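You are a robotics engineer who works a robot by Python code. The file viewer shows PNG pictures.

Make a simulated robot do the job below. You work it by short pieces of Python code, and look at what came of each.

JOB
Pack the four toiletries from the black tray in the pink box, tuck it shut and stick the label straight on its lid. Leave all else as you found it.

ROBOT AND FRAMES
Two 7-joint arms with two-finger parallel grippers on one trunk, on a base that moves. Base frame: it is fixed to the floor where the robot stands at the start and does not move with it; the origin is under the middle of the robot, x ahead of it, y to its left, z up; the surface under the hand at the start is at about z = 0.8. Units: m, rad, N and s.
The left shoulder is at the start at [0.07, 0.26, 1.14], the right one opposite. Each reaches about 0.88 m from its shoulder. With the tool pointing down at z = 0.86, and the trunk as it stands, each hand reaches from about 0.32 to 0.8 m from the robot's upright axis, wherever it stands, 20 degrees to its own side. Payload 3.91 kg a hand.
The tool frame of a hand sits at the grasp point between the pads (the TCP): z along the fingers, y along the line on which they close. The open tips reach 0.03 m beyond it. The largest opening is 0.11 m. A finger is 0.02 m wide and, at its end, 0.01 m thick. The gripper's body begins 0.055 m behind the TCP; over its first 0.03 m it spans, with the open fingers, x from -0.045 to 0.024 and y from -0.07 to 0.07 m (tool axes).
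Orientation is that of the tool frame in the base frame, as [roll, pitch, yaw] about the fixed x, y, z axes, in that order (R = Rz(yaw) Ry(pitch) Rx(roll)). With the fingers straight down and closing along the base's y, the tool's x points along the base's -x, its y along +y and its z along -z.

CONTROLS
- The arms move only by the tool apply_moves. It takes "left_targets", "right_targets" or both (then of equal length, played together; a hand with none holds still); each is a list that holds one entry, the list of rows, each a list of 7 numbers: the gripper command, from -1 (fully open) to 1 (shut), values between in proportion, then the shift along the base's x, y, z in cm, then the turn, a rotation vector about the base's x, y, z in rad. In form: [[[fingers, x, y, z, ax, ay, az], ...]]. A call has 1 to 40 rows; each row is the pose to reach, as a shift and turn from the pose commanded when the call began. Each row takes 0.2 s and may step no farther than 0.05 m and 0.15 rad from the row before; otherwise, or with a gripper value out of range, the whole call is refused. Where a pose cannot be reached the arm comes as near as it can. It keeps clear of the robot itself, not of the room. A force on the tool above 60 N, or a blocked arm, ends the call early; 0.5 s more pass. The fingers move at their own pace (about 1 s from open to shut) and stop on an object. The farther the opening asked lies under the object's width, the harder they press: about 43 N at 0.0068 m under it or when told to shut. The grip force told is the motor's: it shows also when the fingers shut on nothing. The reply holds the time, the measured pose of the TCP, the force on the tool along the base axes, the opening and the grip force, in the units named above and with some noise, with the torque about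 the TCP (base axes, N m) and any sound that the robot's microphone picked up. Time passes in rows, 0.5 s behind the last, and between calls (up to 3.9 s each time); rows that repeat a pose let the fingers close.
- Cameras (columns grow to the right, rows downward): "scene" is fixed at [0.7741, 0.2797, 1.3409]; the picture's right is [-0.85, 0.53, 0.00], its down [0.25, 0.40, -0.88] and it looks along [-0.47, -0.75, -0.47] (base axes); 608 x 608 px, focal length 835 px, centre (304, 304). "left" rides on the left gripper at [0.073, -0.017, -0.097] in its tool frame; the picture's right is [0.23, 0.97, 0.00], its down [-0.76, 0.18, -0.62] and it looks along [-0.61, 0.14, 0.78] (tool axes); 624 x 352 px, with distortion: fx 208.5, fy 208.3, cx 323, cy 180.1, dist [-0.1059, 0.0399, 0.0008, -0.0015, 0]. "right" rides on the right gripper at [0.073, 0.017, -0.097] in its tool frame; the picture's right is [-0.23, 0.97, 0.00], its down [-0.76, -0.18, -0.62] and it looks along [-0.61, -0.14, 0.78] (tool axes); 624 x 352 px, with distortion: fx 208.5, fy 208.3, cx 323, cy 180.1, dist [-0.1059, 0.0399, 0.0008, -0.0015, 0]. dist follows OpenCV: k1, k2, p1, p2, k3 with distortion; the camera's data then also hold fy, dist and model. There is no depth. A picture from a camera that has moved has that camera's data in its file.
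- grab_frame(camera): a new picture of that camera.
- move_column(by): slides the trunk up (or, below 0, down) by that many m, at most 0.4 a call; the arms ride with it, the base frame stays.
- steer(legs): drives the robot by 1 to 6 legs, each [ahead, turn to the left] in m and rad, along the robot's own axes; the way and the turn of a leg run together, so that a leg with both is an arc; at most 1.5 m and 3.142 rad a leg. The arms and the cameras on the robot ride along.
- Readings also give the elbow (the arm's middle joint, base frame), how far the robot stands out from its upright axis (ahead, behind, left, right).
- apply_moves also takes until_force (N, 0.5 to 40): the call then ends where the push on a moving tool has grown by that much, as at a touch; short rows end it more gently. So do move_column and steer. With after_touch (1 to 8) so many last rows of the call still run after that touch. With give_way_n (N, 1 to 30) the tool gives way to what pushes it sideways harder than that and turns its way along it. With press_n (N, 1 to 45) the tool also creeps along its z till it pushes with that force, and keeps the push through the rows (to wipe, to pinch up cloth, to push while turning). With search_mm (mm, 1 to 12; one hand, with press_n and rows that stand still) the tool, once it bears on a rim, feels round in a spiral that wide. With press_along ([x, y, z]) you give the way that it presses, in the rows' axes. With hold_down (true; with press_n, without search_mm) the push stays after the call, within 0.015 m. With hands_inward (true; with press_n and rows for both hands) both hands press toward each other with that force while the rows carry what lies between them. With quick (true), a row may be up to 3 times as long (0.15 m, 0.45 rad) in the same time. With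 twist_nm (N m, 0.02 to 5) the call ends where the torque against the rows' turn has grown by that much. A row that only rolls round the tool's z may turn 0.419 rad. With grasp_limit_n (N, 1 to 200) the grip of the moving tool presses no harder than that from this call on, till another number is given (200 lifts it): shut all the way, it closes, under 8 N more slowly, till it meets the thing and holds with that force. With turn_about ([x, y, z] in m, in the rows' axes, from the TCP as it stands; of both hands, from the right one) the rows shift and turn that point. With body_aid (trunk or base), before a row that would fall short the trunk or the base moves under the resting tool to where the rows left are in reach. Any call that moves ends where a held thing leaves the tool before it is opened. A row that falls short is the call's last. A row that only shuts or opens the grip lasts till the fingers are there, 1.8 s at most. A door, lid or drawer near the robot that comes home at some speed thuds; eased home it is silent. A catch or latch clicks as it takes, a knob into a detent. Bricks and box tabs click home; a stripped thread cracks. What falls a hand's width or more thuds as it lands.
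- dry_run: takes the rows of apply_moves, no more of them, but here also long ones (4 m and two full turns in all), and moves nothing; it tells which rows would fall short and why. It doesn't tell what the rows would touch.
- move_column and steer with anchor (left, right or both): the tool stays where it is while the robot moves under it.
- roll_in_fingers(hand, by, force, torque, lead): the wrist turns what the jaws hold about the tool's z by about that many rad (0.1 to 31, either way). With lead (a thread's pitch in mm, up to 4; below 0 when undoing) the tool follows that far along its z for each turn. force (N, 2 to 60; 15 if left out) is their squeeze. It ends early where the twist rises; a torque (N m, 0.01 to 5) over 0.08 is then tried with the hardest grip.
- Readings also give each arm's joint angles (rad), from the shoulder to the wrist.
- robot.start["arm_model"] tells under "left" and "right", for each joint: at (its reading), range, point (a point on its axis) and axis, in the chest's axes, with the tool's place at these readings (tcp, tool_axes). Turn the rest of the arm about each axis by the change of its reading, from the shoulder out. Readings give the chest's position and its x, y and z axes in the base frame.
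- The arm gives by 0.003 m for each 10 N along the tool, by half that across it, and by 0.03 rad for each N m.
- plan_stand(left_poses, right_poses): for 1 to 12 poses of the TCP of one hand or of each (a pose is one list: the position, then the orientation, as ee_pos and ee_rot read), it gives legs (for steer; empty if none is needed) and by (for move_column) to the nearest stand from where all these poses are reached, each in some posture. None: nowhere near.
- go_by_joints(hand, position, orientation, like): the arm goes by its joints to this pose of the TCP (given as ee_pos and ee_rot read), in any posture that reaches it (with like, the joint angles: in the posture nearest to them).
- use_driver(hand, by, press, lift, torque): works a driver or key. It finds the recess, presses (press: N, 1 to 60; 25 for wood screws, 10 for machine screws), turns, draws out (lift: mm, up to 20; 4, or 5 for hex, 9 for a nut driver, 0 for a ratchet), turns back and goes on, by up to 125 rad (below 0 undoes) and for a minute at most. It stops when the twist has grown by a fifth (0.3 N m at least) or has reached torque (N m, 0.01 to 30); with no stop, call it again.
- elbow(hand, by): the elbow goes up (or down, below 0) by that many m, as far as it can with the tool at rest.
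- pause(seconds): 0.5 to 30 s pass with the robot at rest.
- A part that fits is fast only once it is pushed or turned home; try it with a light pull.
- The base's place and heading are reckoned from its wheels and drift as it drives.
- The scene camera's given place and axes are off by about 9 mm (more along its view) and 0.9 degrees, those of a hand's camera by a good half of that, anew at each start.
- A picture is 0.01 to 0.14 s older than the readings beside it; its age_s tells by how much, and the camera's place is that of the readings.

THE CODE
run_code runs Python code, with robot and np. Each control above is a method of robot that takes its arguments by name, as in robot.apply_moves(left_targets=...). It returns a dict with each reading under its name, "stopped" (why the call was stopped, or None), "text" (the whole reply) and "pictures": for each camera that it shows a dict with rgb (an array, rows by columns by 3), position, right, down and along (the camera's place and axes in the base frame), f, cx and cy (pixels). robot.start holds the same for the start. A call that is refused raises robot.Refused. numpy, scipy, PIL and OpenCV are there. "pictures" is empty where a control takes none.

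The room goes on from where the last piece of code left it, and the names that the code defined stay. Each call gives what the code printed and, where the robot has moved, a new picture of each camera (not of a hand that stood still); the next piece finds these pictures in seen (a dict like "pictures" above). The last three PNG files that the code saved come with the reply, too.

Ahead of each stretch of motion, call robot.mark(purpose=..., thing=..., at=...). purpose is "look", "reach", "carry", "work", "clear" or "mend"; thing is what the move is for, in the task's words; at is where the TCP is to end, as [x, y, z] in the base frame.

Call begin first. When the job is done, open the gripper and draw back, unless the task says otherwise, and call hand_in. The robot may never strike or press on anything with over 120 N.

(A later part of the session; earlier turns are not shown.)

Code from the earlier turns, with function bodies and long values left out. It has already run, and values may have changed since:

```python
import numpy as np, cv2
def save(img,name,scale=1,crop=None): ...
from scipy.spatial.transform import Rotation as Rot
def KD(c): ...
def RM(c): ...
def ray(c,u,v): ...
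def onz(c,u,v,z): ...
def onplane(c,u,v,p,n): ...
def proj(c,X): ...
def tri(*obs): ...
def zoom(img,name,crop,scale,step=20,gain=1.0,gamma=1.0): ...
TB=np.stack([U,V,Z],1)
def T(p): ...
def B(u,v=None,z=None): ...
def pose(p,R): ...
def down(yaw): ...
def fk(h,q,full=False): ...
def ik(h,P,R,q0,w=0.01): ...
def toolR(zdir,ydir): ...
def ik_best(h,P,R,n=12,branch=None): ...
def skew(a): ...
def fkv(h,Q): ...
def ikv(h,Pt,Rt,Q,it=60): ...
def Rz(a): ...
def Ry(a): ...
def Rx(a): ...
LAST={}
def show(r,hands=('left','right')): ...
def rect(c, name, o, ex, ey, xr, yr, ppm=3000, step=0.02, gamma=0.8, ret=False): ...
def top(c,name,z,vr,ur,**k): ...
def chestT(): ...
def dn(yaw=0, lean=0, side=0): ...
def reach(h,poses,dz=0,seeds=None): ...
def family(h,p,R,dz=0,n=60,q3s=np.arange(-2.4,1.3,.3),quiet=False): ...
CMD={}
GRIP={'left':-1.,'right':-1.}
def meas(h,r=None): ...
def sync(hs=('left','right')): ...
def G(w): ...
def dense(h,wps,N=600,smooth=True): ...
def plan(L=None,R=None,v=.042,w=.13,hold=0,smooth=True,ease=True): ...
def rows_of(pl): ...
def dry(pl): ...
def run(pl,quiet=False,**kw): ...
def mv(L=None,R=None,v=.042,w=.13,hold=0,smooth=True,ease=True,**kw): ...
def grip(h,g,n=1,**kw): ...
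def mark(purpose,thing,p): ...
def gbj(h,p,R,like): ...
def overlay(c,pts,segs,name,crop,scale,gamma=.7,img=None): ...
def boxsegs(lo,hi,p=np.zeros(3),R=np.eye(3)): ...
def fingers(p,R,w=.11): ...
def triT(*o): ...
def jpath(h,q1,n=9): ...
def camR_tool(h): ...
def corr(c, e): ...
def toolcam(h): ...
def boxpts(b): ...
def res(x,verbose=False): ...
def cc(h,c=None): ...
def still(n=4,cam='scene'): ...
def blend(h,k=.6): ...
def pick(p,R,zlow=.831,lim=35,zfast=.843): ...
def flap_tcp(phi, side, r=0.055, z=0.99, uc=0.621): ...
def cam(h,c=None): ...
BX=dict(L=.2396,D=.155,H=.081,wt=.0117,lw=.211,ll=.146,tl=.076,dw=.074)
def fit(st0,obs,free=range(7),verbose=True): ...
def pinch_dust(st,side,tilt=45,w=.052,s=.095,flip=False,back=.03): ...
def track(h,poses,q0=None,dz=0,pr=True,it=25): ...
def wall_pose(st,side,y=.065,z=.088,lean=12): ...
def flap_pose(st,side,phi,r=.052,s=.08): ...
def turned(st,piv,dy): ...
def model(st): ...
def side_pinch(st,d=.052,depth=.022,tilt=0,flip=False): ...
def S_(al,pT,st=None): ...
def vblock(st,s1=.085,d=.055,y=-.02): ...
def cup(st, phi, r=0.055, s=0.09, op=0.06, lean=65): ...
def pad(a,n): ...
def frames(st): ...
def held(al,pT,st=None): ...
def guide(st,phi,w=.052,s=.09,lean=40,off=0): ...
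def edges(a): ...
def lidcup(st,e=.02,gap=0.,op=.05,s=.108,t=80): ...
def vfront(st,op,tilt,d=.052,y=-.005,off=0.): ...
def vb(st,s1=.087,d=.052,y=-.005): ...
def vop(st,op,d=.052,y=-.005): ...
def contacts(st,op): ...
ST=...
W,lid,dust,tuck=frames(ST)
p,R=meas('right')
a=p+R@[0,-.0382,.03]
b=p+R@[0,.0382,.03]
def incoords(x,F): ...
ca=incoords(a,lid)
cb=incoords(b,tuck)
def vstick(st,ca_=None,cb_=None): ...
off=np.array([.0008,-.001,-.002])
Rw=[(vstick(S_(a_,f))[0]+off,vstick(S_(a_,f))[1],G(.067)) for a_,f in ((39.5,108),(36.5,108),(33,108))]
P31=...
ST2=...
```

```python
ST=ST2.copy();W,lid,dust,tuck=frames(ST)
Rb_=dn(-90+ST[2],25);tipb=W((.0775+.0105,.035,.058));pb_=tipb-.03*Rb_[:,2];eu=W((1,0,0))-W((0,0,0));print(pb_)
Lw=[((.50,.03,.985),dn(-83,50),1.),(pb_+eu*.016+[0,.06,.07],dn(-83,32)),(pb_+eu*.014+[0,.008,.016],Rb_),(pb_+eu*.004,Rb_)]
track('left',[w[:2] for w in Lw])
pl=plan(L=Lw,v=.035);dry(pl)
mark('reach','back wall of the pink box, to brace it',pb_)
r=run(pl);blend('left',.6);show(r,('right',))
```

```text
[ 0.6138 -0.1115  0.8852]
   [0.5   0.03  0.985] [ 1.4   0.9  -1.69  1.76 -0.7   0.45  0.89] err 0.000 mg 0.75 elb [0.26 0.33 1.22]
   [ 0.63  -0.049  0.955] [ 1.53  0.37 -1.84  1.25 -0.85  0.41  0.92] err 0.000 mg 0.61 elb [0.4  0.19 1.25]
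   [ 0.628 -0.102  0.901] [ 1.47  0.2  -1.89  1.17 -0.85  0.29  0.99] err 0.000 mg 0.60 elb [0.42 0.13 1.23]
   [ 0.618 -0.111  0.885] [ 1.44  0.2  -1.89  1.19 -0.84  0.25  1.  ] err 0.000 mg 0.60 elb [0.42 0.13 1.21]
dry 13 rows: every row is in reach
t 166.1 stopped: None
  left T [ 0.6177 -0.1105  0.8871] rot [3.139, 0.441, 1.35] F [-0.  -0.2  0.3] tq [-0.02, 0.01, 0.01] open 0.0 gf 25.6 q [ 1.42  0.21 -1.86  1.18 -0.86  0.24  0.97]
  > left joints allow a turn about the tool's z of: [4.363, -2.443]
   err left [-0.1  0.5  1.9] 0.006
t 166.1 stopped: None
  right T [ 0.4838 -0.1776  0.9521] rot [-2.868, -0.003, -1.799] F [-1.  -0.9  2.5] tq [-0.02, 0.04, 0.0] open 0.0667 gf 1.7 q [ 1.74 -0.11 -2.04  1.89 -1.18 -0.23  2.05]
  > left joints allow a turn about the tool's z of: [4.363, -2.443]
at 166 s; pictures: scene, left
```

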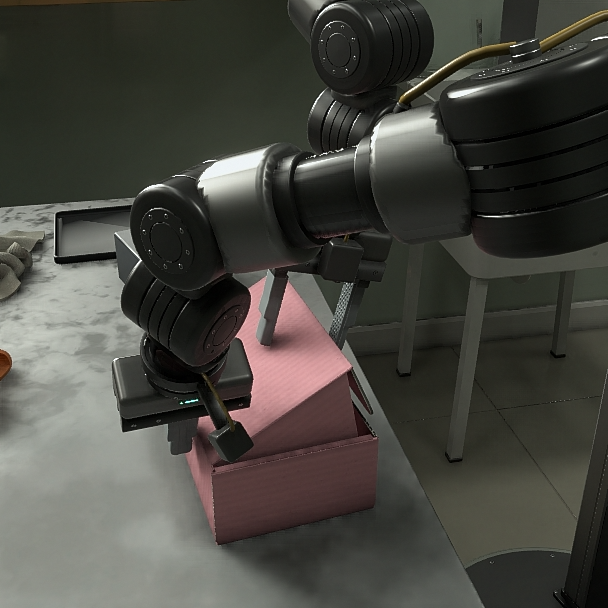

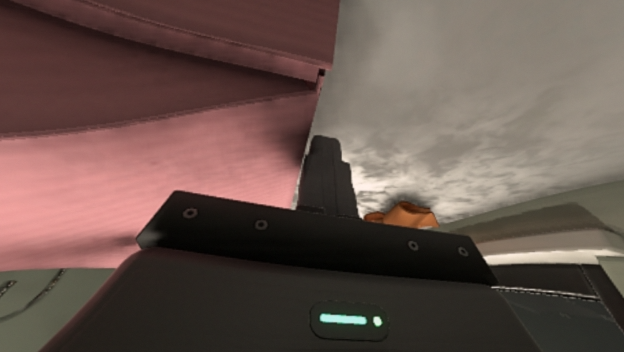

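```python
import inspect
print(ST, BX, CMD, GRIP)
P=robot.grab_frame(camera='scene')['pictures']
print(P.keys())
zoom(P['scene']['rgb'],'a.png',(165,250,405,555),3,20)
```

```text
[ 0.5328 -0.1702  7.4641 30.1293 90.     90.     97.057 ] {'L': 0.2396, 'D': 0.155, 'H': 0.0825, 'wt': 0.0117, 'lw': 0.211, 'll': 0.15, 'tl': 0.072, 'dw': 0.072, 'hs': 0.0, 'hz': 0.083} {'left': (array([ 0.6177, -0.1107,  0.8863]), array([[-0.1164,  0.9916,  0.0555],
       [ 0.8981,  0.129 , -0.4205],
       [-0.4241,  0.0008, -0.9056]])), 'right': (array([ 0.4856, -0.1782,  0.9503]), array([[ 0.1202, -0.9569,  0.2643],
       [-0.9928, -0.1153,  0.034 ],
       [-0.0021, -0.2665, -0.9638]]))} {'left': 1.0, 'right': -0.21818181818181825}
dict_keys(['scene'])
at 166 s; pictures: a.png
```

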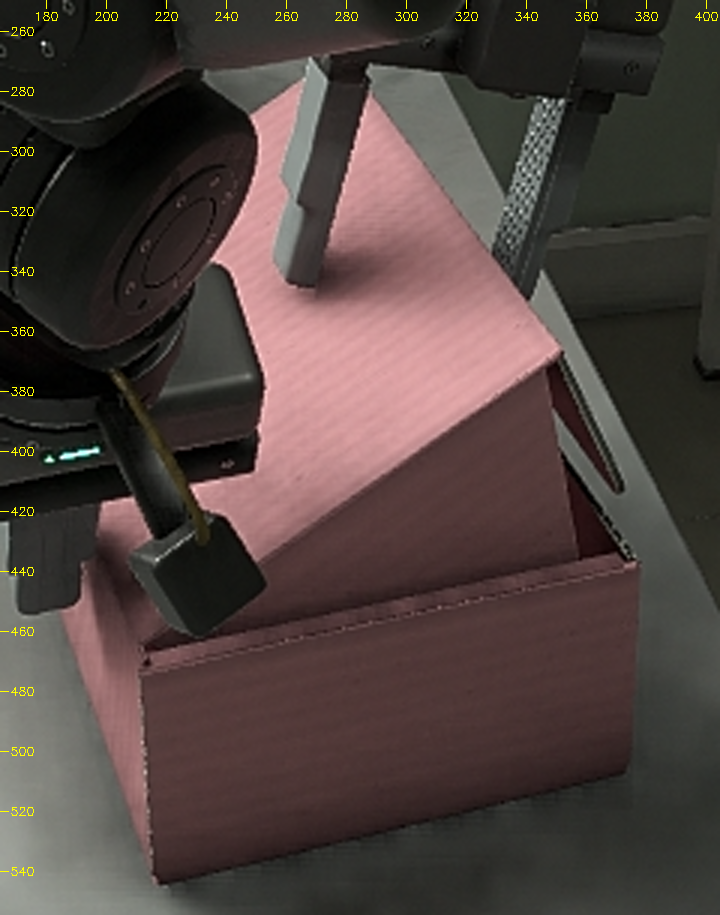

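```python
ca=[.0984,-.0016,-.0001];cb=[.048,-.0009,.0008]
p0,R0=meas('right')
p,R,w=vstick(ST);print(p,p0,CMD['right'][0],w,Rot.from_matrix(R@R0.T).as_rotvec().round(3))
print(pb_,eu)
for al,ph in ((30.1,97.1),(31,104),(31,109),(31,111),(26,109),(22,109),(18,109)):
    s=S_(al,ph);p,R,w=vstick(s);W,lid,dust,tuck=frames(s)
    t=tuck(BX['tl'],0,.0015);o=W((-BX['D']/2+.003,0,BX['H']));e=W((1,0,0))-W((0,0,0))
    tip=p+R@[0,w/2,.03];tip2=p+R@[0,w/2+.01,.03]
    print(al,ph,p.round(4),round(w,4),'tilt',round(np.degrees(np.arccos(-R[2,2])),1),'tip in',round((t-o)@e,4),'over',round(t[2]-o[2],4),'finger',round((tip-o)@e,4),round(tip[2]-o[2],4),round((tip2-o)@e,4),round(tip2[2]-o[2],4))
print(LAST['r']['text'])
```

```text
[ 0.4841 -0.1778  0.9523] [ 0.4838 -0.1776  0.9521] [ 0.4856 -0.1782  0.9503] 0.0667128107471191 [0.006 0.001 0.001]
[ 0.6138 -0.1115  0.8852] [0.9915 0.1299 0.    ]
30.1 97.1 [ 0.484  -0.1778  0.9523] 0.0667 tilt 15.7 tip in -0.0088 over 0.01 finger 0.0012 0.0319 -0.0084 0.0291
31 104 [ 0.4862 -0.1775  0.9527] 0.0621 tilt 18.0 tip in -0.0006 over 0.0093 finger 0.0071 0.0321 -0.0024 0.029
31 109 [ 0.4871 -0.1774  0.9518] 0.0587 tilt 20.2 tip in 0.0055 over 0.0076 finger 0.0112 0.031 0.0018 0.0275
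31 111 [ 0.4875 -0.1774  0.9514] 0.0573 tilt 21.1 tip in 0.0079 over 0.0071 finger 0.0128 0.0306 0.0035 0.027
26 109 [ 0.4816 -0.1781  0.9409] 0.0587 tilt 25.2 tip in 0.0054 over -0.005 finger 0.009 0.0187 -0.0 0.0144
22 109 [ 0.4779 -0.1786  0.9318] 0.0587 tilt 29.2 tip in 0.0062 over -0.0151 finger 0.0081 0.0088 -0.0006 0.0039
18 109 [ 0.4749 -0.179   0.9225] 0.0587 tilt 33.2 tip in 0.0076 over -0.0252 finger 0.0079 -0.0012 -0.0005 -0.0066
time_s: 166.1
left_ee_pos: [0.5432, -0.3141, 0.8871]
left_ee_rot: [3.139, 0.441, 1.35]
left_contact_force: [-0.1, -0.2, 0.3]
left_torque: [-0.02, 0.01, 0.01]
left_opening: 0.0
left_gripper_force: 25.6
left_joint angles: [1.417, 0.206, -1.857, 1.183, -0.86, 0.236, 0.969]
left_elbow: [0.4332, -0.0201, 1.2112]
right_ee_pos: [0.3945, -0.3317, 0.9521]
right_ee_rot: [-2.868, -0.003, -1.799]
right_contact_force: [-1.2, -0.5, 2.5]
right_torque: [-0.02, 0.04, 0.0]
right_opening: 0.0667
right_gripper_force: 1.7
right_joint angles: [1.738, -0.113, -2.042, 1.887, -1.182, -0.229, 2.047]
right_elbow: [0.3573, -0.5175, 1.3244]
left joints allow a turn about the tool's z of: [4.363, -2.443]
trunk travel left (down, up): [-0.786, 0.154]
robot x, y, heading: [-0.0525, -0.2584, -0.152]
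stands out: [0.652, 0.284, 0.388, 0.323]
chest position: [-0.0475, -0.2597, 1.2788]
chest axes: [[0.9879, -0.155, 0.0002], [0.155, 0.9879, -0.0001], [-0.0002, 0.0001, 1.0]]
at 166 s; pictures: none, as the robot has not moved
```

```python
off=np.array([.0012,-.0006,-.002])
def vs(al,ph,st=None):
    p,R,w=vstick(S_(al,ph,st));return (p+off,R,G(w))
a1=vs(30.5,101);a2=vs(31,109)
mark('work','tuck flap of the pink box',a2[0])
r=mv(L=[(pb_,Rb_,1.),(pb_,Rb_,1.)],R=[a1,a2],v=.006,w=.04,hold=2,until_force=8)
contacts(S_(31,109),r['right_opening'])
```

```text
t 167.2 stopped: stopped in row 3 (right hand): the force on the tool changed by as much as was asked; the commanded pose now lies on the row's line, as far along as the tool got
  left T [ 0.618  -0.1095  0.8859] rot [3.139, 0.441, 1.35] F [ 1.1 -0.4 -0.8] tq [0.02, 0.0, -0.03] open 0.0 gf 25.4 q [ 1.41  0.21 -1.86  1.18 -0.86  0.24  0.97]
  right T [ 0.4839 -0.1781  0.9531] rot [-2.835, 0.001, -1.796] F [-2.4 -0.1  2.1] tq [-0.01, 0.1, 0.01] open 0.0593 gf 1.8 q [ 1.74 -0.12 -2.05  1.91 -1.2  -0.26  2.08]
  > left joints allow a turn about the tool's z of: [4.363, -2.443]
  > right joints allow a turn about the tool's z of: [0.873, -4.538]
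  > stopped in row 3 (right hand): the force on the tool changed by as much as was asked; the commanded pose now lies on the row's line, as far along as the tool got
   err left [0. 0. 0.] 0.0
   err right [0. 0. 0.] 0.0
rear tip s,y,n [ 0.1015 -0.0018  0.0021]
front tip d,y,n [ 0.0471 -0.0013  0.0064]
tuck tip inside the wall / over its top 0.0055 0.0076 radius 0.1452 wall 0.1505
at 167 s; pictures: scene, right
```

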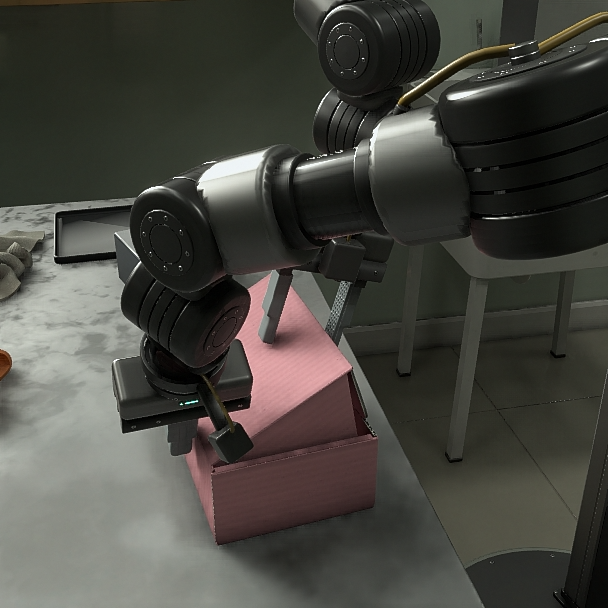

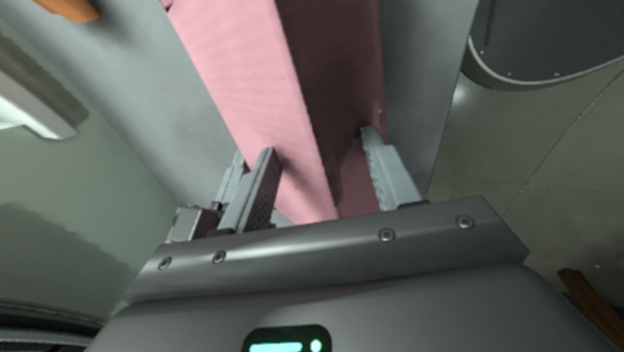

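```python
zoom(seen['scene']['rgb'],'a.png',(300,330,400,470),7,10,gamma=.7)
zoom(seen['right']['rgb'],'b.png',(260,0,440,230),4,20,gamma=.6)
```

```text
at 167 s; pictures: a.png, b.png
```

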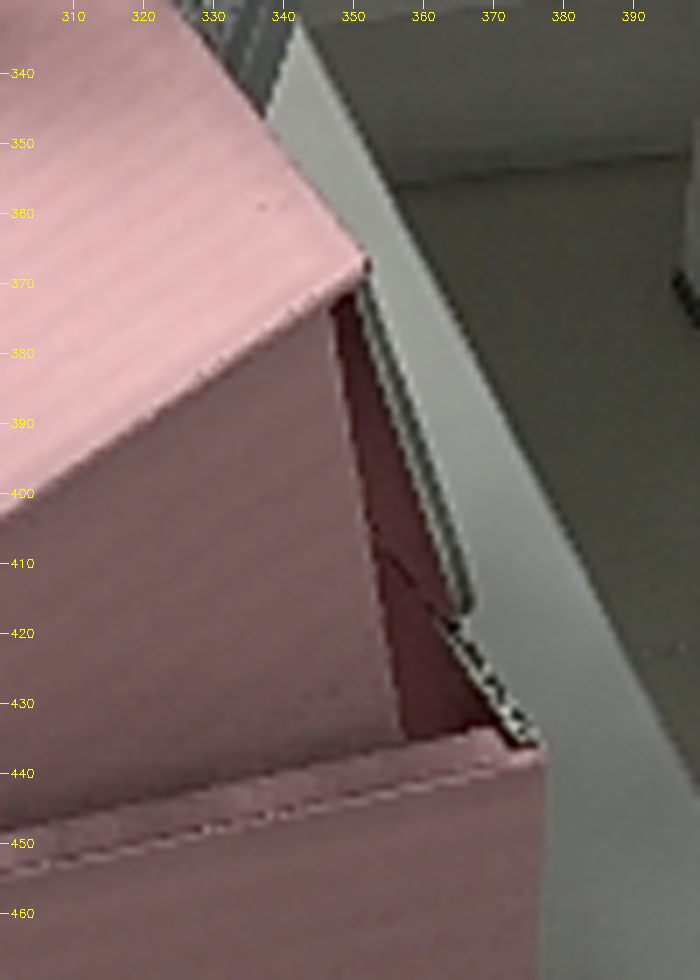

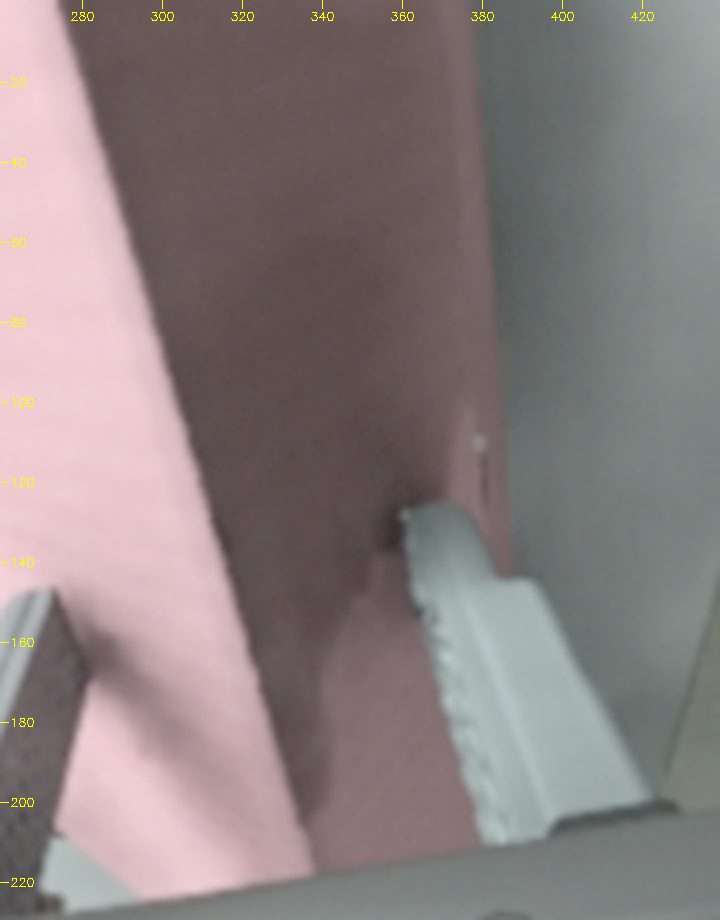

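```python
c=cam('scene',seen['scene'])
# find alpha, phi from finger contacts
from scipy.optimize import fsolve
def solve_contacts(st,op):
    p,R=meas('right');a=p+R@[0,-op/2,.03];b=p+R@[0,op/2,.03]
    def f(x):
        W,lid,dust,tuck=frames(S_(x[0],x[1],st))
        return [(a-lid(0,0))@(lid(0,0,1)-lid(0,0))+.0001,(b-tuck(0,0))@(tuck(0,0,1)-tuck(0,0))-.0008]
    return fsolve(f,[30,105])
x=solve_contacts(ST,r['right_opening']);print(x)
s=S_(*x);contacts(s,r['right_opening'])
P,segs=model(s)
overlay(c,[P['tL'],P['mL'],P['lidL'],P['FLt']],segs,'a.png',(300,330,400,470),7)
overlay(c,[],segs,'b.png',(165,250,405,555),3)
print({k:proj(c,np.array([P[k]])@TB.T)[0].round(1) for k in ('tL','mL','lidL','FLt','FLb','BLb','BLt')})
```

```text
[ 29.7305 101.7603]
rear tip s,y,n [ 0.1016 -0.0018 -0.0001]
front tip d,y,n [ 0.0442 -0.0013  0.0008]
tuck tip inside the wall / over its top -0.0034 0.0069 radius 0.154 wall 0.1505
{'tL': array([367.1, 417.3]), 'mL': array([365.1, 406.4]), 'lidL': array([350.3, 363.3]), 'FLt': array([378.1, 437.3]), 'FLb': array([374.4, 506.9]), 'BLb': array([217. , 545.3]), 'BLt': array([212.5, 473.4])}
at 167 s; pictures: a.png, b.png
```

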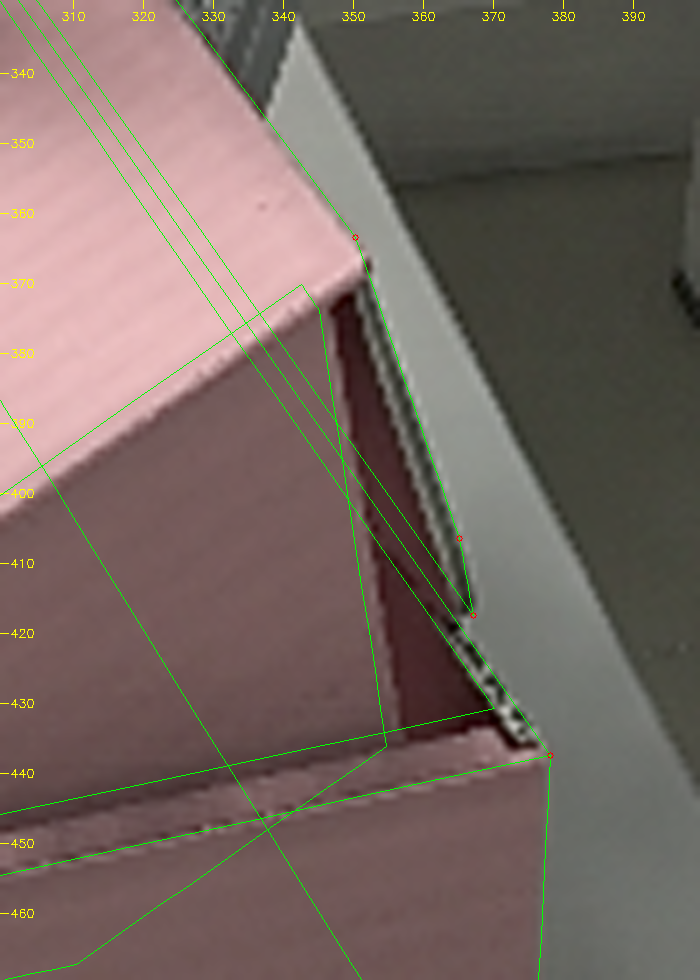

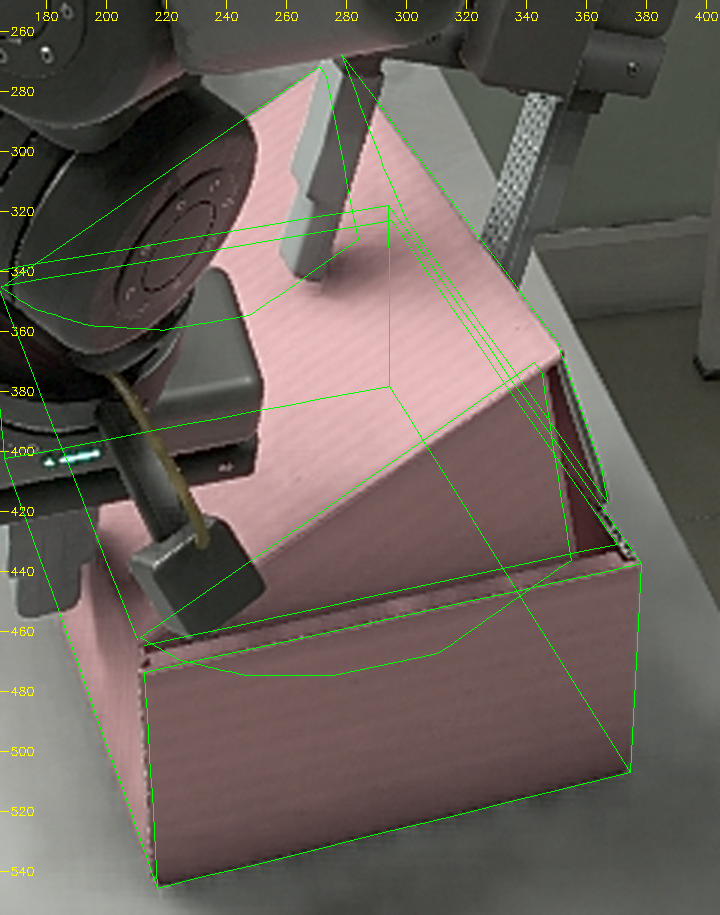

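```python
ST=S_(*x);ca=[.1016,-.0018,-.0001];cb=[.0442,-.0013,.0008]
off=np.array([.0012,-.0003,-.001])
a1=vs(30.5,105);a2=vs(31,109.5)
print(vstick(ST)[2],vstick(S_(31,109.5))[2],a2[0])
a1=(a1[0],a1[1],GRIP['right'])
mark('work','tuck flap of the pink box',a2[0])
r=mv(R=[a1,a2],v=.004,w=.03,hold=2,until_force=18)
x=solve_contacts(ST,r['right_opening']);print(x);contacts(S_(*x),r['right_opening'])
print(r['left_contact_force'],meas('left')[0])
```

```text
0.05924151784866924 0.05431640490041344 [ 0.4878 -0.1781  0.9535]
t 168.7 stopped: None
  right T [ 0.4884 -0.179   0.953 ] rot [-2.794, 0.001, -1.793] F [-4.4 -2.   1.6] tq [0.0, 0.18, 0.02] open 0.0551 gf 1.4 q [ 1.74 -0.13 -2.06  1.92 -1.21 -0.31  2.1 ]
  > right joints allow a turn about the tool's z of: [0.873, -4.363]
   err right [ 0.6 -1.  -0.5] 0.006
[ 30.9922 111.5999]
rear tip s,y,n [ 0.0992 -0.0032 -0.0001]
front tip d,y,n [ 0.0456 -0.0029  0.0008]
tuck tip inside the wall / over its top 0.0087 0.0069 radius 0.142 wall 0.1505
[4.2, 0.7, -0.4] [ 0.6177 -0.1095  0.8864]
at 169 s; pictures: scene, right
```

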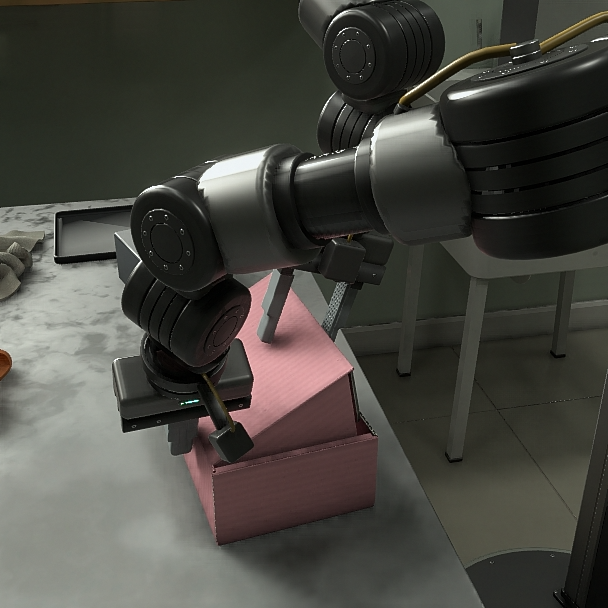

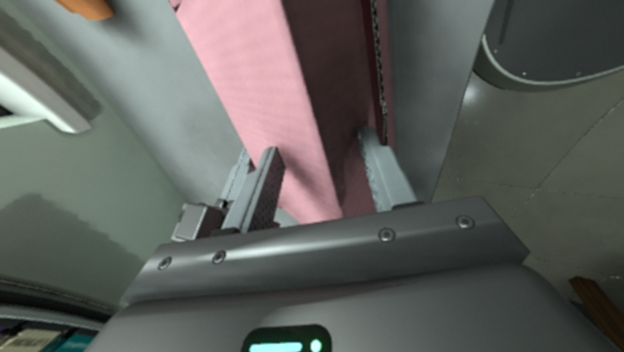

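```python
c=cam('scene',seen['scene']);s=S_(*x);P,segs=model(s)
zoom(seen['scene']['rgb'],'a.png',(300,330,400,470),7,10,gamma=.7)
zoom(seen['right']['rgb'],'b.png',(260,0,440,230),4,20,gamma=.6)
print({k:proj(c,np.array([P[k]])@TB.T)[0].round(1) for k in ('tL','mL','lidL','FLt','FLb','BLb','BLt')})
```

```text
{'tL': array([355. , 419.6]), 'mL': array([355.7, 407.4]), 'lidL': array([348.6, 360.9]), 'FLt': array([378.1, 437.3]), 'FLb': array([374.4, 506.9]), 'BLb': array([217. , 545.3]), 'BLt': array([212.5, 473.4])}
at 169 s; pictures: a.png, b.png
```

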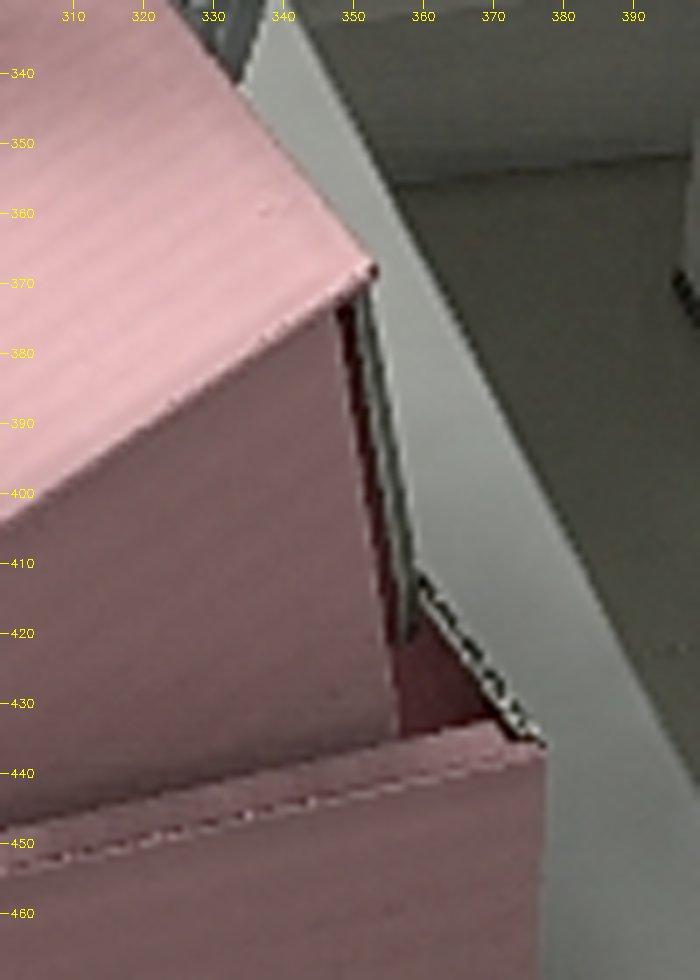

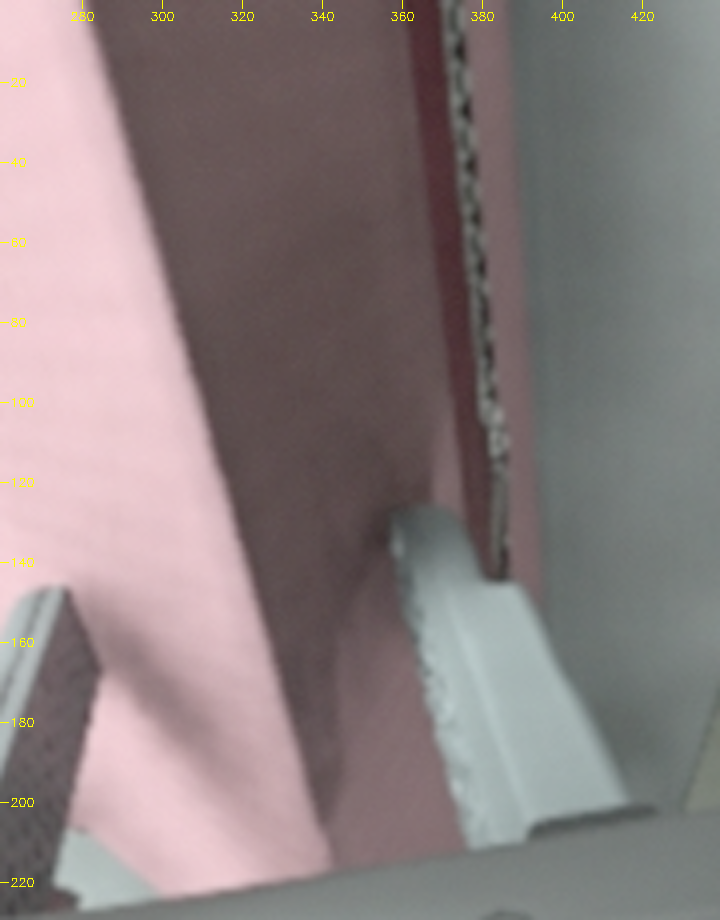

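```python
def about_hinge(p,R,dal,st=None):
    W,lid,dust,tuck=frames(ST if st is None else st);o=lid(0,0);ax=lid(0,1)-o
    Q=Rot.from_rotvec(ax*np.radians(dal)).as_matrix()   # + opens the lid
    return o+Q@(p-o),Q@R
ST=S_(30.5,110)
pc,Rc=CMD['right'];pc=pc-eu*.0007
wp=[about_hinge(pc,Rc,-d)+(GRIP['right'],) for d in (3,6,8.5)]
W,lid,dust,tuck=frames(ST);o=W((-BX['D']/2+.003,0,BX['H']))
for p,R,g in wp:
    t=p+R@[0,.0551/2+.01,.03];print(p.round(4),round(np.degrees(np.arccos(-R[2,2])),1),round((t-o)@eu,4),round(t[2]-o[2],4))
pl=plan(R=wp,v=.008,w=.05,hold=1);print(dry(pl))
mark('work','lid of the pink box',wp[-1][0])
r=run(pl,until_force=7)
x=solve_contacts(ST,r['right_opening']);print(x);contacts(S_(*x),r['right_opening'])
print(r['left_contact_force'],meas('left')[0])
```

```text
[ 0.4837 -0.1786  0.947 ] 22.7 0.0016 0.0223
[ 0.4805 -0.1791  0.9403] 25.7 0.0007 0.0145
[ 0.4781 -0.1794  0.9347] 28.2 0.0002 0.008
dry 6 rows: every row is in reach
{'stopped': None, 'text': 'every row is in reach', 'every row is in reach': '', 'pictures': {}}
t 170.2 stopped: None
  right T [ 0.4787 -0.1803  0.9335] rot [-2.643, 0.005, -1.792] F [-3.8 -1.   2.3] tq [0.04, 0.14, 0.02] open 0.055 gf 0.6 q [ 1.7  -0.23 -2.14  1.97 -1.28 -0.5   2.29]
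  > right joints allow a turn about the tool's z of: [0.698, -5.236]
   err right [ 0.5 -1.  -1.2] 0.008
[ 21.9144 110.8959]
rear tip s,y,n [ 0.0997 -0.0031 -0.0001]
front tip d,y,n [ 0.045  -0.0028  0.0008]
tuck tip inside the wall / over its top 0.0086 -0.0155 radius 0.1428 wall 0.1505
[3.2, -0.6, -0.7] [ 0.6177 -0.1095  0.8864]
at 170 s; pictures: scene, right
```

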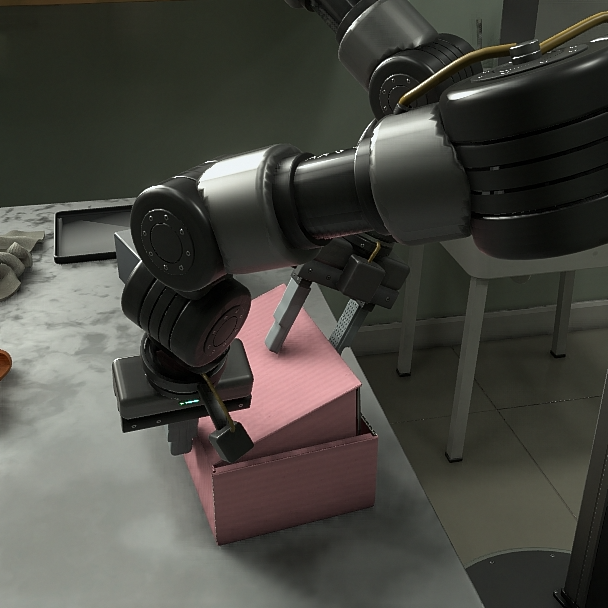

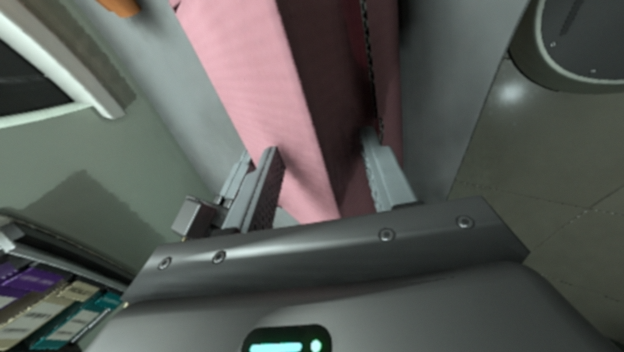

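```python
ST=S_(22,110)
opn=.055
def rear(al,tilt,s=.0997,y=-.0024,n=-.0001):
    W,lid,dust,tuck=frames(S_(al,95));R=dn(90+ST[2],0,-tilt);c=lid(s,y,n)
    return c-R@np.array([0,-opn/2,.03]),R
p,R=rear(22,28.2);print(p,CMD['right'][0],Rot.from_matrix(R@CMD['right'][1].T).as_rotvec().round(3))
wp=[rear(a,t)+(GRIP['right'],) for a,t in ((20,21),(16,11),(11,3),(5,-2),(0,-3),(-2.2,-3))]
W,lid,dust,tuck=frames(ST);o=W((-BX['D']/2+.003,0,BX['H']))
for p,R,g in wp:
    t=p+R@[0,opn/2+.01,.03];print(p.round(4),round((t-o)@eu,4),round(t[2]-o[2],4))
pL=CMD['left'][0]
wl=[(pL+d,Rb_,1.) for d in ([.003,.002,.002],[.008,.008,.008],[.012,.016,.016],[.014,.024,.024],[.015,.030,.030],[.015,.033,.033])]
pl=plan(L=wl,R=wp,v=.008,w=.07,hold=1);print(dry(pl)['text'])
mark('work','lid of the pink box',wp[-1][0])
r=run(pl,until_force=11)
p,R=meas('right');print('rear tip',(p+R@[0,-opn/2,.03]).round(4))
```

```text
[ 0.4787 -0.1797  0.9339] [ 0.4781 -0.1794  0.9347] [-0.004 -0.001  0.008]
[ 0.4795 -0.1796  0.9353] -0.0038 0.0114
[ 0.481  -0.1794  0.9348] -0.0091 0.0157
[ 0.4826 -0.1792  0.9306] -0.0123 0.0162
[ 0.4837 -0.179   0.9227] -0.0138 0.0116
[ 0.4839 -0.179   0.9145] -0.0141 0.004
[ 0.484  -0.179   0.9107] -0.014 0.0002
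dry 13 rows: every row is in reach
every row is in reach
t 173.6 stopped: stopped in row 13 (right hand): the force on the tool changed by as much as was asked; the commanded pose now lies on the row's line, as far along as the tool got
  left T [ 0.632  -0.0793  0.9181] rot [3.141, 0.441, 1.35] F [-0.4 -0.   0.4] tq [-0.04, 0.02, -0.02] open 0.0 gf 25.7 q [ 1.47  0.24 -1.85  1.16 -0.91  0.3   0.93]
  right T [ 0.4852 -0.1778  0.9121] rot [3.109, 0.002, -1.786] F [-0.1 -0.   1.1] tq [-0.01, -0.05, 0.03] open 0.0537 gf 0.0 q [ 1.62 -0.04 -2.04  1.65 -1.1   0.04  1.75]
  > left joints allow a turn about the tool's z of: [4.363, -2.443]
  > right joints allow a turn about the tool's z of: [1.396, -4.887]
  > stopped in row 13 (right hand): the force on the tool changed by as much as was asked; the commanded pose now lies on the row's line, as far along as the tool got
   err left [0. 0. 0.] 0.0
   err right [0. 0. 0.] 0.0
rear tip [ 0.5114 -0.1742  0.8812]
at 174 s; pictures: scene, right, left
```

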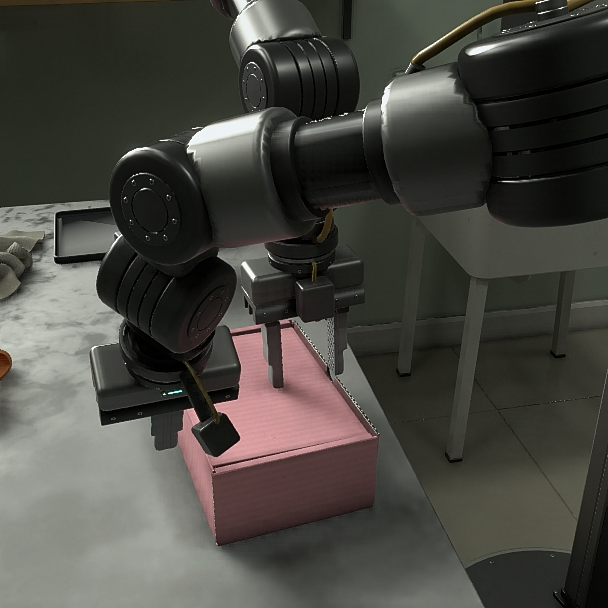

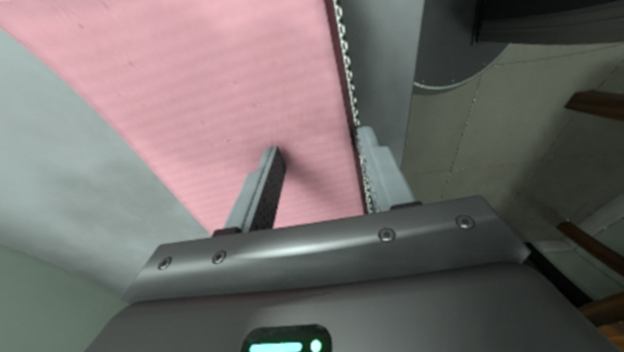

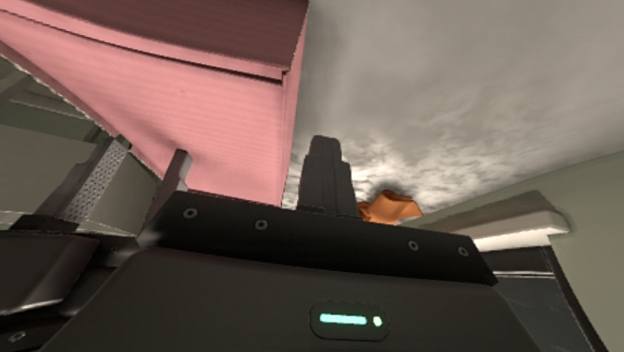

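```python
zoom(seen['scene']['rgb'],'a.png',(165,290,405,555),4,20,gamma=.8)
zoom(seen['right']['rgb'],'b.png',(260,0,440,230),4,20,gamma=.7)
zoom(seen['left']['rgb'],'c.png',(0,0,340,230),3,20,gamma=.7)
print(r['text'])
```

```text
time_s: 173.6
left_ee_pos: [0.5673, -0.2897, 0.9181]
left_ee_rot: [3.141, 0.441, 1.35]
left_contact_force: [-0.4, 0.1, 0.4]
left_torque: [-0.04, 0.02, -0.02]
left_opening: 0.0
left_gripper_force: 25.7
left_joint angles: [1.468, 0.244, -1.85, 1.159, -0.906, 0.305, 0.927]
left_elbow: [0.4386, -0.0081, 1.2322]
right_ee_pos: [0.3957, -0.3323, 0.9121]
right_ee_rot: [3.109, 0.002, -1.786]
right_contact_force: [-0.1, 0.0, 1.1]
right_torque: [-0.01, -0.05, 0.03]
right_opening: 0.0537
right_gripper_force: 0.0
right_joint angles: [1.616, -0.045, -2.035, 1.651, -1.096, 0.042, 1.747]
right_elbow: [0.3638, -0.5409, 1.2849]
left joints allow a turn about the tool's z of: [4.363, -2.443]
right joints allow a turn about the tool's z of: [1.396, -4.887]
trunk travel left (down, up): [-0.791, 0.149]
robot x, y, heading: [-0.0525, -0.2584, -0.152]
stands out: [0.672, 0.284, 0.403, 0.324]
chest position: [-0.0471, -0.259, 1.2811]
chest axes: [[0.9879, -0.1551, 0.0], [0.1551, 0.9879, -0.0001], [0.0, 0.0001, 1.0]]
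stopped in row 13 (right hand): the force on the tool changed by as much as was asked; the commanded pose now lies on the row's line, as far along as the tool got
at 174 s; pictures: a.png, b.png, c.png
```

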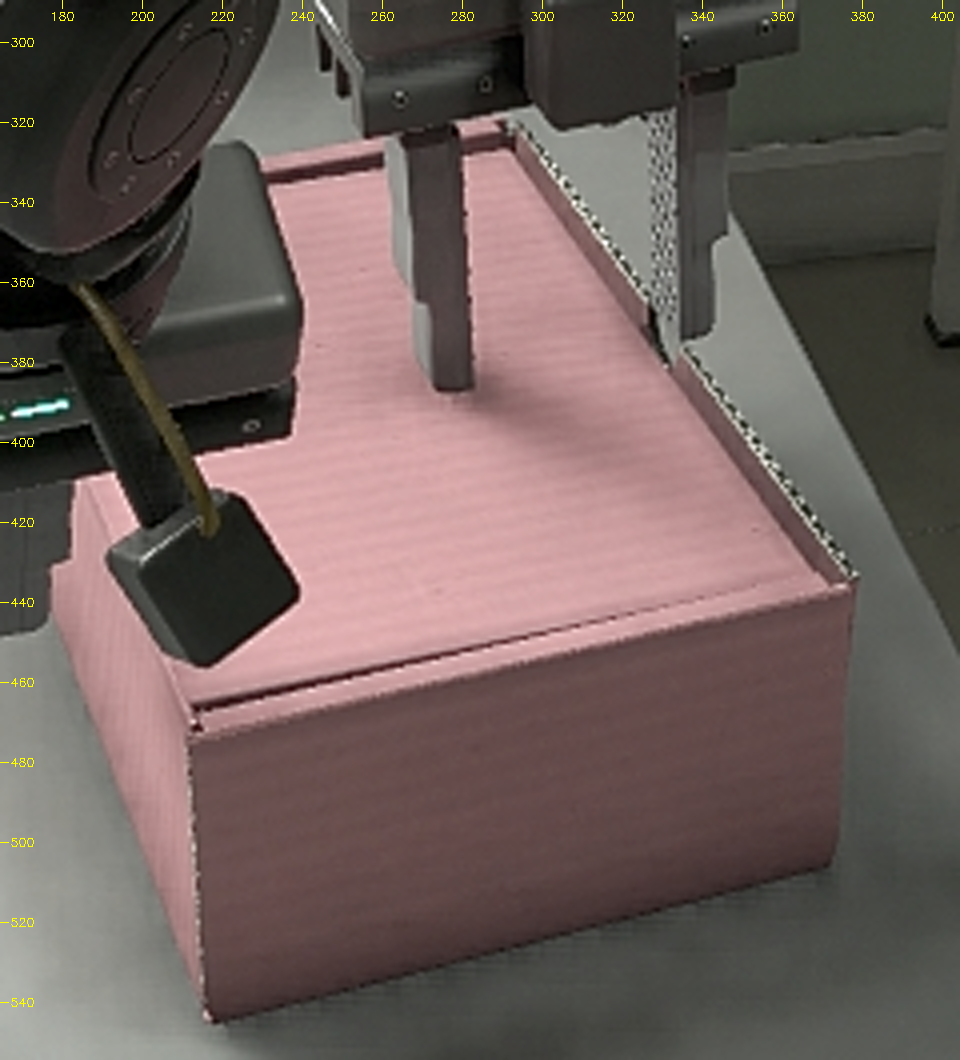

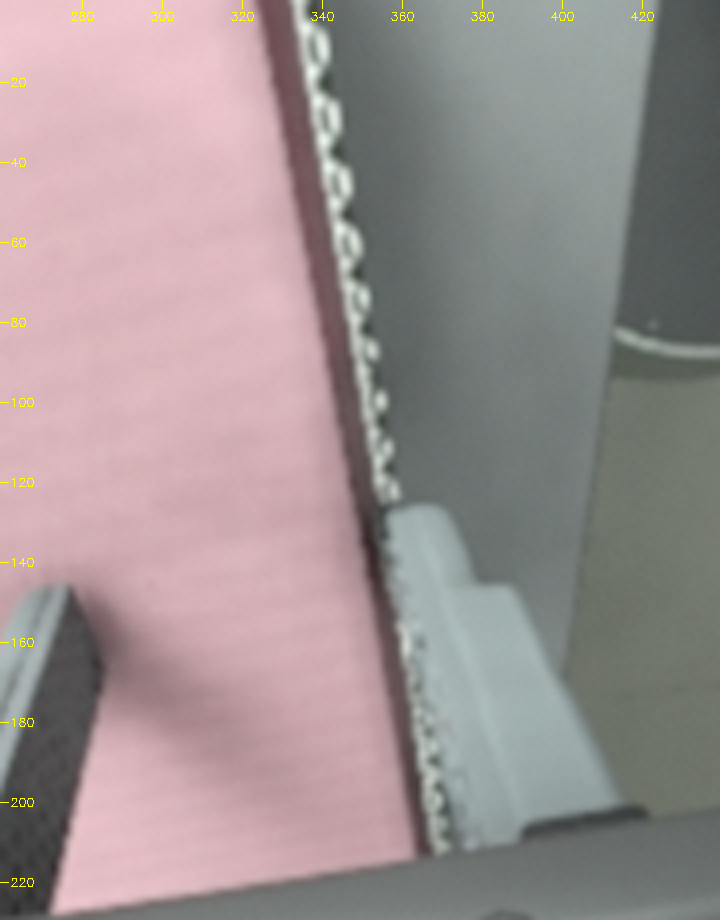

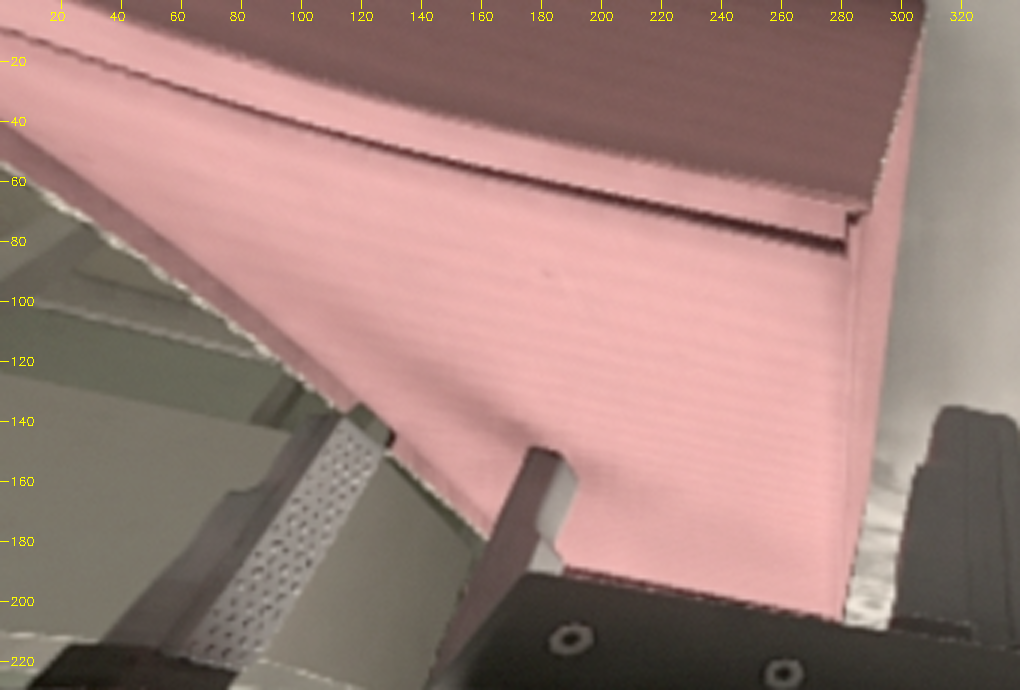

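```python
LF=np.array([.5218,-.6138,.873]);LY=17.6
def hz(yaw,pitch,up=1,roll=0):
    a,b=np.radians(yaw),np.radians(pitch)
    z=np.array([np.cos(a)*np.cos(b),np.sin(a)*np.cos(b),-np.sin(b)]);R=toolR(z,(0,0,up));return R@Rz(np.radians(roll))
def tcp_of(tip,R): return np.array(tip)-.03*R[:,2]
dl=Rz(np.radians(LY))@[1,0,0]
tipL=LF+dl*.016
W,lid,dust,tuck=frames(S_(0,90));tipB=W((-.0565+.016,0,.083+.012))
for up in (1,-1):
  for pitch in (0,15,30,45):
    print('up',up,'pitch',pitch)
    for nm,tip,yw in (('label',tipL,LY),('box',tipB,ST[2])):
        R=hz(yw,pitch,up);o=family('right',tcp_of(tip,R),R,quiet=True)
        if o:
            b=max(o,key=lambda t:t[0]);print('  ',nm,'best',round(b[0],2),b[1].round(2),b[2].round(2),' q3 ok:',[round(t[1][2],1) for t in o if t[0]>.05])
        else: print('  ',nm,None)
print(chestT())
```

```text
up 1 pitch 0
   label best 0.62 [-0.45  0.93 -0.6   1.78  0.85  0.22  2.36] [ 0.14 -0.8   1.05]  q3 ok: [np.float64(-1.5), np.float64(-1.2), np.float64(-0.9), np.float64(-0.6), np.float64(-0.3), np.float64(-0.0), np.float64(0.3), np.float64(0.6), np.float64(0.9), np.float64(1.2)]
   box best 0.23 [-0.2  -0.18 -0.9   1.65  0.91  0.16  1.34] [ 0.09 -0.42  0.92]  q3 ok: [np.float64(-1.2), np.float64(-0.9), np.float64(-0.6)]
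up 1 pitch 15
   label best 0.54 [-0.3   1.19 -0.9   1.97  0.9  -0.14  2.41] [ 0.2  -0.84  1.12]  q3 ok: [np.float64(-2.1), np.float64(-1.8), np.float64(-1.5), np.float64(-1.2), np.float64(-0.9), np.float64(-0.6), np.float64(-0.3), np.float64(-0.0), np.float64(0.3), np.float64(0.6), np.float64(0.9), np.float64(1.2)]
   box best 0.17 [-0.21 -0.23 -0.9   1.83  0.99 -0.18  1.14] [ 0.08 -0.4   0.92]  q3 ok: [np.float64(-1.2), np.float64(-0.9)]
up 1 pitch 30
   label best 0.4 [ 0.76  1.36 -2.1   2.11  0.94 -0.45  2.6 ] [ 0.29 -0.85  1.2 ]  q3 ok: [np.float64(-2.4), np.float64(-2.1), np.float64(-1.8), np.float64(-1.5), np.float64(-1.2), np.float64(-0.9), np.float64(-0.6), np.float64(-0.3), np.float64(-0.0), np.float64(0.3), np.float64(0.6), np.float64(0.9)]
   box best 0.08 [-0.14 -0.32 -0.9   1.92  1.22 -0.49  0.88] [ 0.1  -0.37  0.93]  q3 ok: [np.float64(-2.1), np.float64(-0.9)]
up 1 pitch 45
   label best 0.24 [-0.47  0.82  0.3   2.19 -0.76 -0.65  2.76] [ 0.13 -0.8   1.04]  q3 ok: [np.float64(-2.4), np.float64(-2.1), np.float64(-1.8), np.float64(-1.5), np.float64(-1.2), np.float64(-0.9), np.float64(-0.6), np.float64(-0.3), np.float64(-0.0), np.float64(0.3), np.float64(0.6), np.float64(0.9), np.float64(1.2)]
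   box best 0.09 [ 0.56  0.13 -1.2   2.01 -0.58 -1.9  -2.91] [ 0.37 -0.48  0.97]  q3 ok: [np.float64(-2.1), np.float64(-1.2), np.float64(-0.9)]
up -1 pitch 0
   label best 0.62 [-0.45  0.93 -0.6   1.78  0.85  0.22 -0.78] [ 0.14 -0.8   1.05]  q3 ok: [np.float64(-1.5), np.float64(-1.2), np.float64(-0.9), np.float64(-0.6), np.float64(-0.3), np.float64(-0.0), np.float64(0.3), np.float64(0.6), np.float64(0.9), np.float64(1.2)]
   box best 0.23 [-0.2  -0.18 -0.9   1.65  0.91  0.16 -1.8 ] [ 0.09 -0.42  0.92]  q3 ok: [np.float64(-1.2), np.float64(-0.9), np.float64(-0.6)]
up -1 pitch 15
   label best 0.54 [-0.3   1.19 -0.9   1.97  0.9  -0.14 -0.73] [ 0.2  -0.84  1.12]  q3 ok: [np.float64(-2.1), np.float64(-1.8), np.float64(-1.5), np.float64(-1.2), np.float64(-0.9), np.float64(-0.6), np.float64(-0.3), np.float64(-0.0), np.float64(0.3), np.float64(0.6), np.float64(0.9), np.float64(1.2)]
   box best 0.17 [-0.21 -0.23 -0.9   1.83  0.99 -0.18 -2.  ] [ 0.08 -0.4   0.92]  q3 ok: [np.float64(-1.2), np.float64(-0.9)]
up -1 pitch 30
   label best 0.4 [ 0.76  1.36 -2.1   2.11  0.94 -0.45 -0.55] [ 0.29 -0.85  1.2 ]  q3 ok: [np.float64(-2.4), np.float64(-2.1), np.float64(-1.8), np.float64(-1.5), np.float64(-1.2), np.float64(-0.9), np.float64(-0.6), np.float64(-0.3), np.float64(-0.0), np.float64(0.3), np.float64(0.6), np.float64(0.9)]
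   box best 0.08 [-0.14 -0.32 -0.9   1.92  1.22 -0.49 -2.26] [ 0.1  -0.37  0.93]  q3 ok: [np.float64(-2.1), np.float64(-0.9)]
up -1 pitch 45
   label best 0.32 [-0.47  0.82  0.3   2.19 -0.76 -0.65 -0.38] [ 0.13 -0.8   1.04]  q3 ok: [np.float64(-2.4), np.float64(-2.1), np.float64(-1.8), np.float64(-1.5), np.float64(-1.2), np.float64(-0.9), np.float64(-0.6), np.float64(-0.3), np.float64(-0.0), np.float64(0.3), np.float64(0.6), np.float64(0.9), np.float64(1.2)]
   box best 0.13 [ 0.74  0.19 -1.5   2.02 -0.11 -1.88  0.08] [ 0.42 -0.49  1.  ]  q3 ok: [np.float64(-2.1), np.float64(-1.8), np.float64(-1.5), np.float64(-1.2), np.float64(-0.9)]
(array([ 0.0439, -0.2596,  1.2811]), array([[ 0.9817, -0.1904, -0.    ],
       [ 0.1904,  0.9817,  0.0001],
       [ 0.    , -0.0001,  1.    ]]))
at 174 s; pictures: none, as the robot has not moved
```

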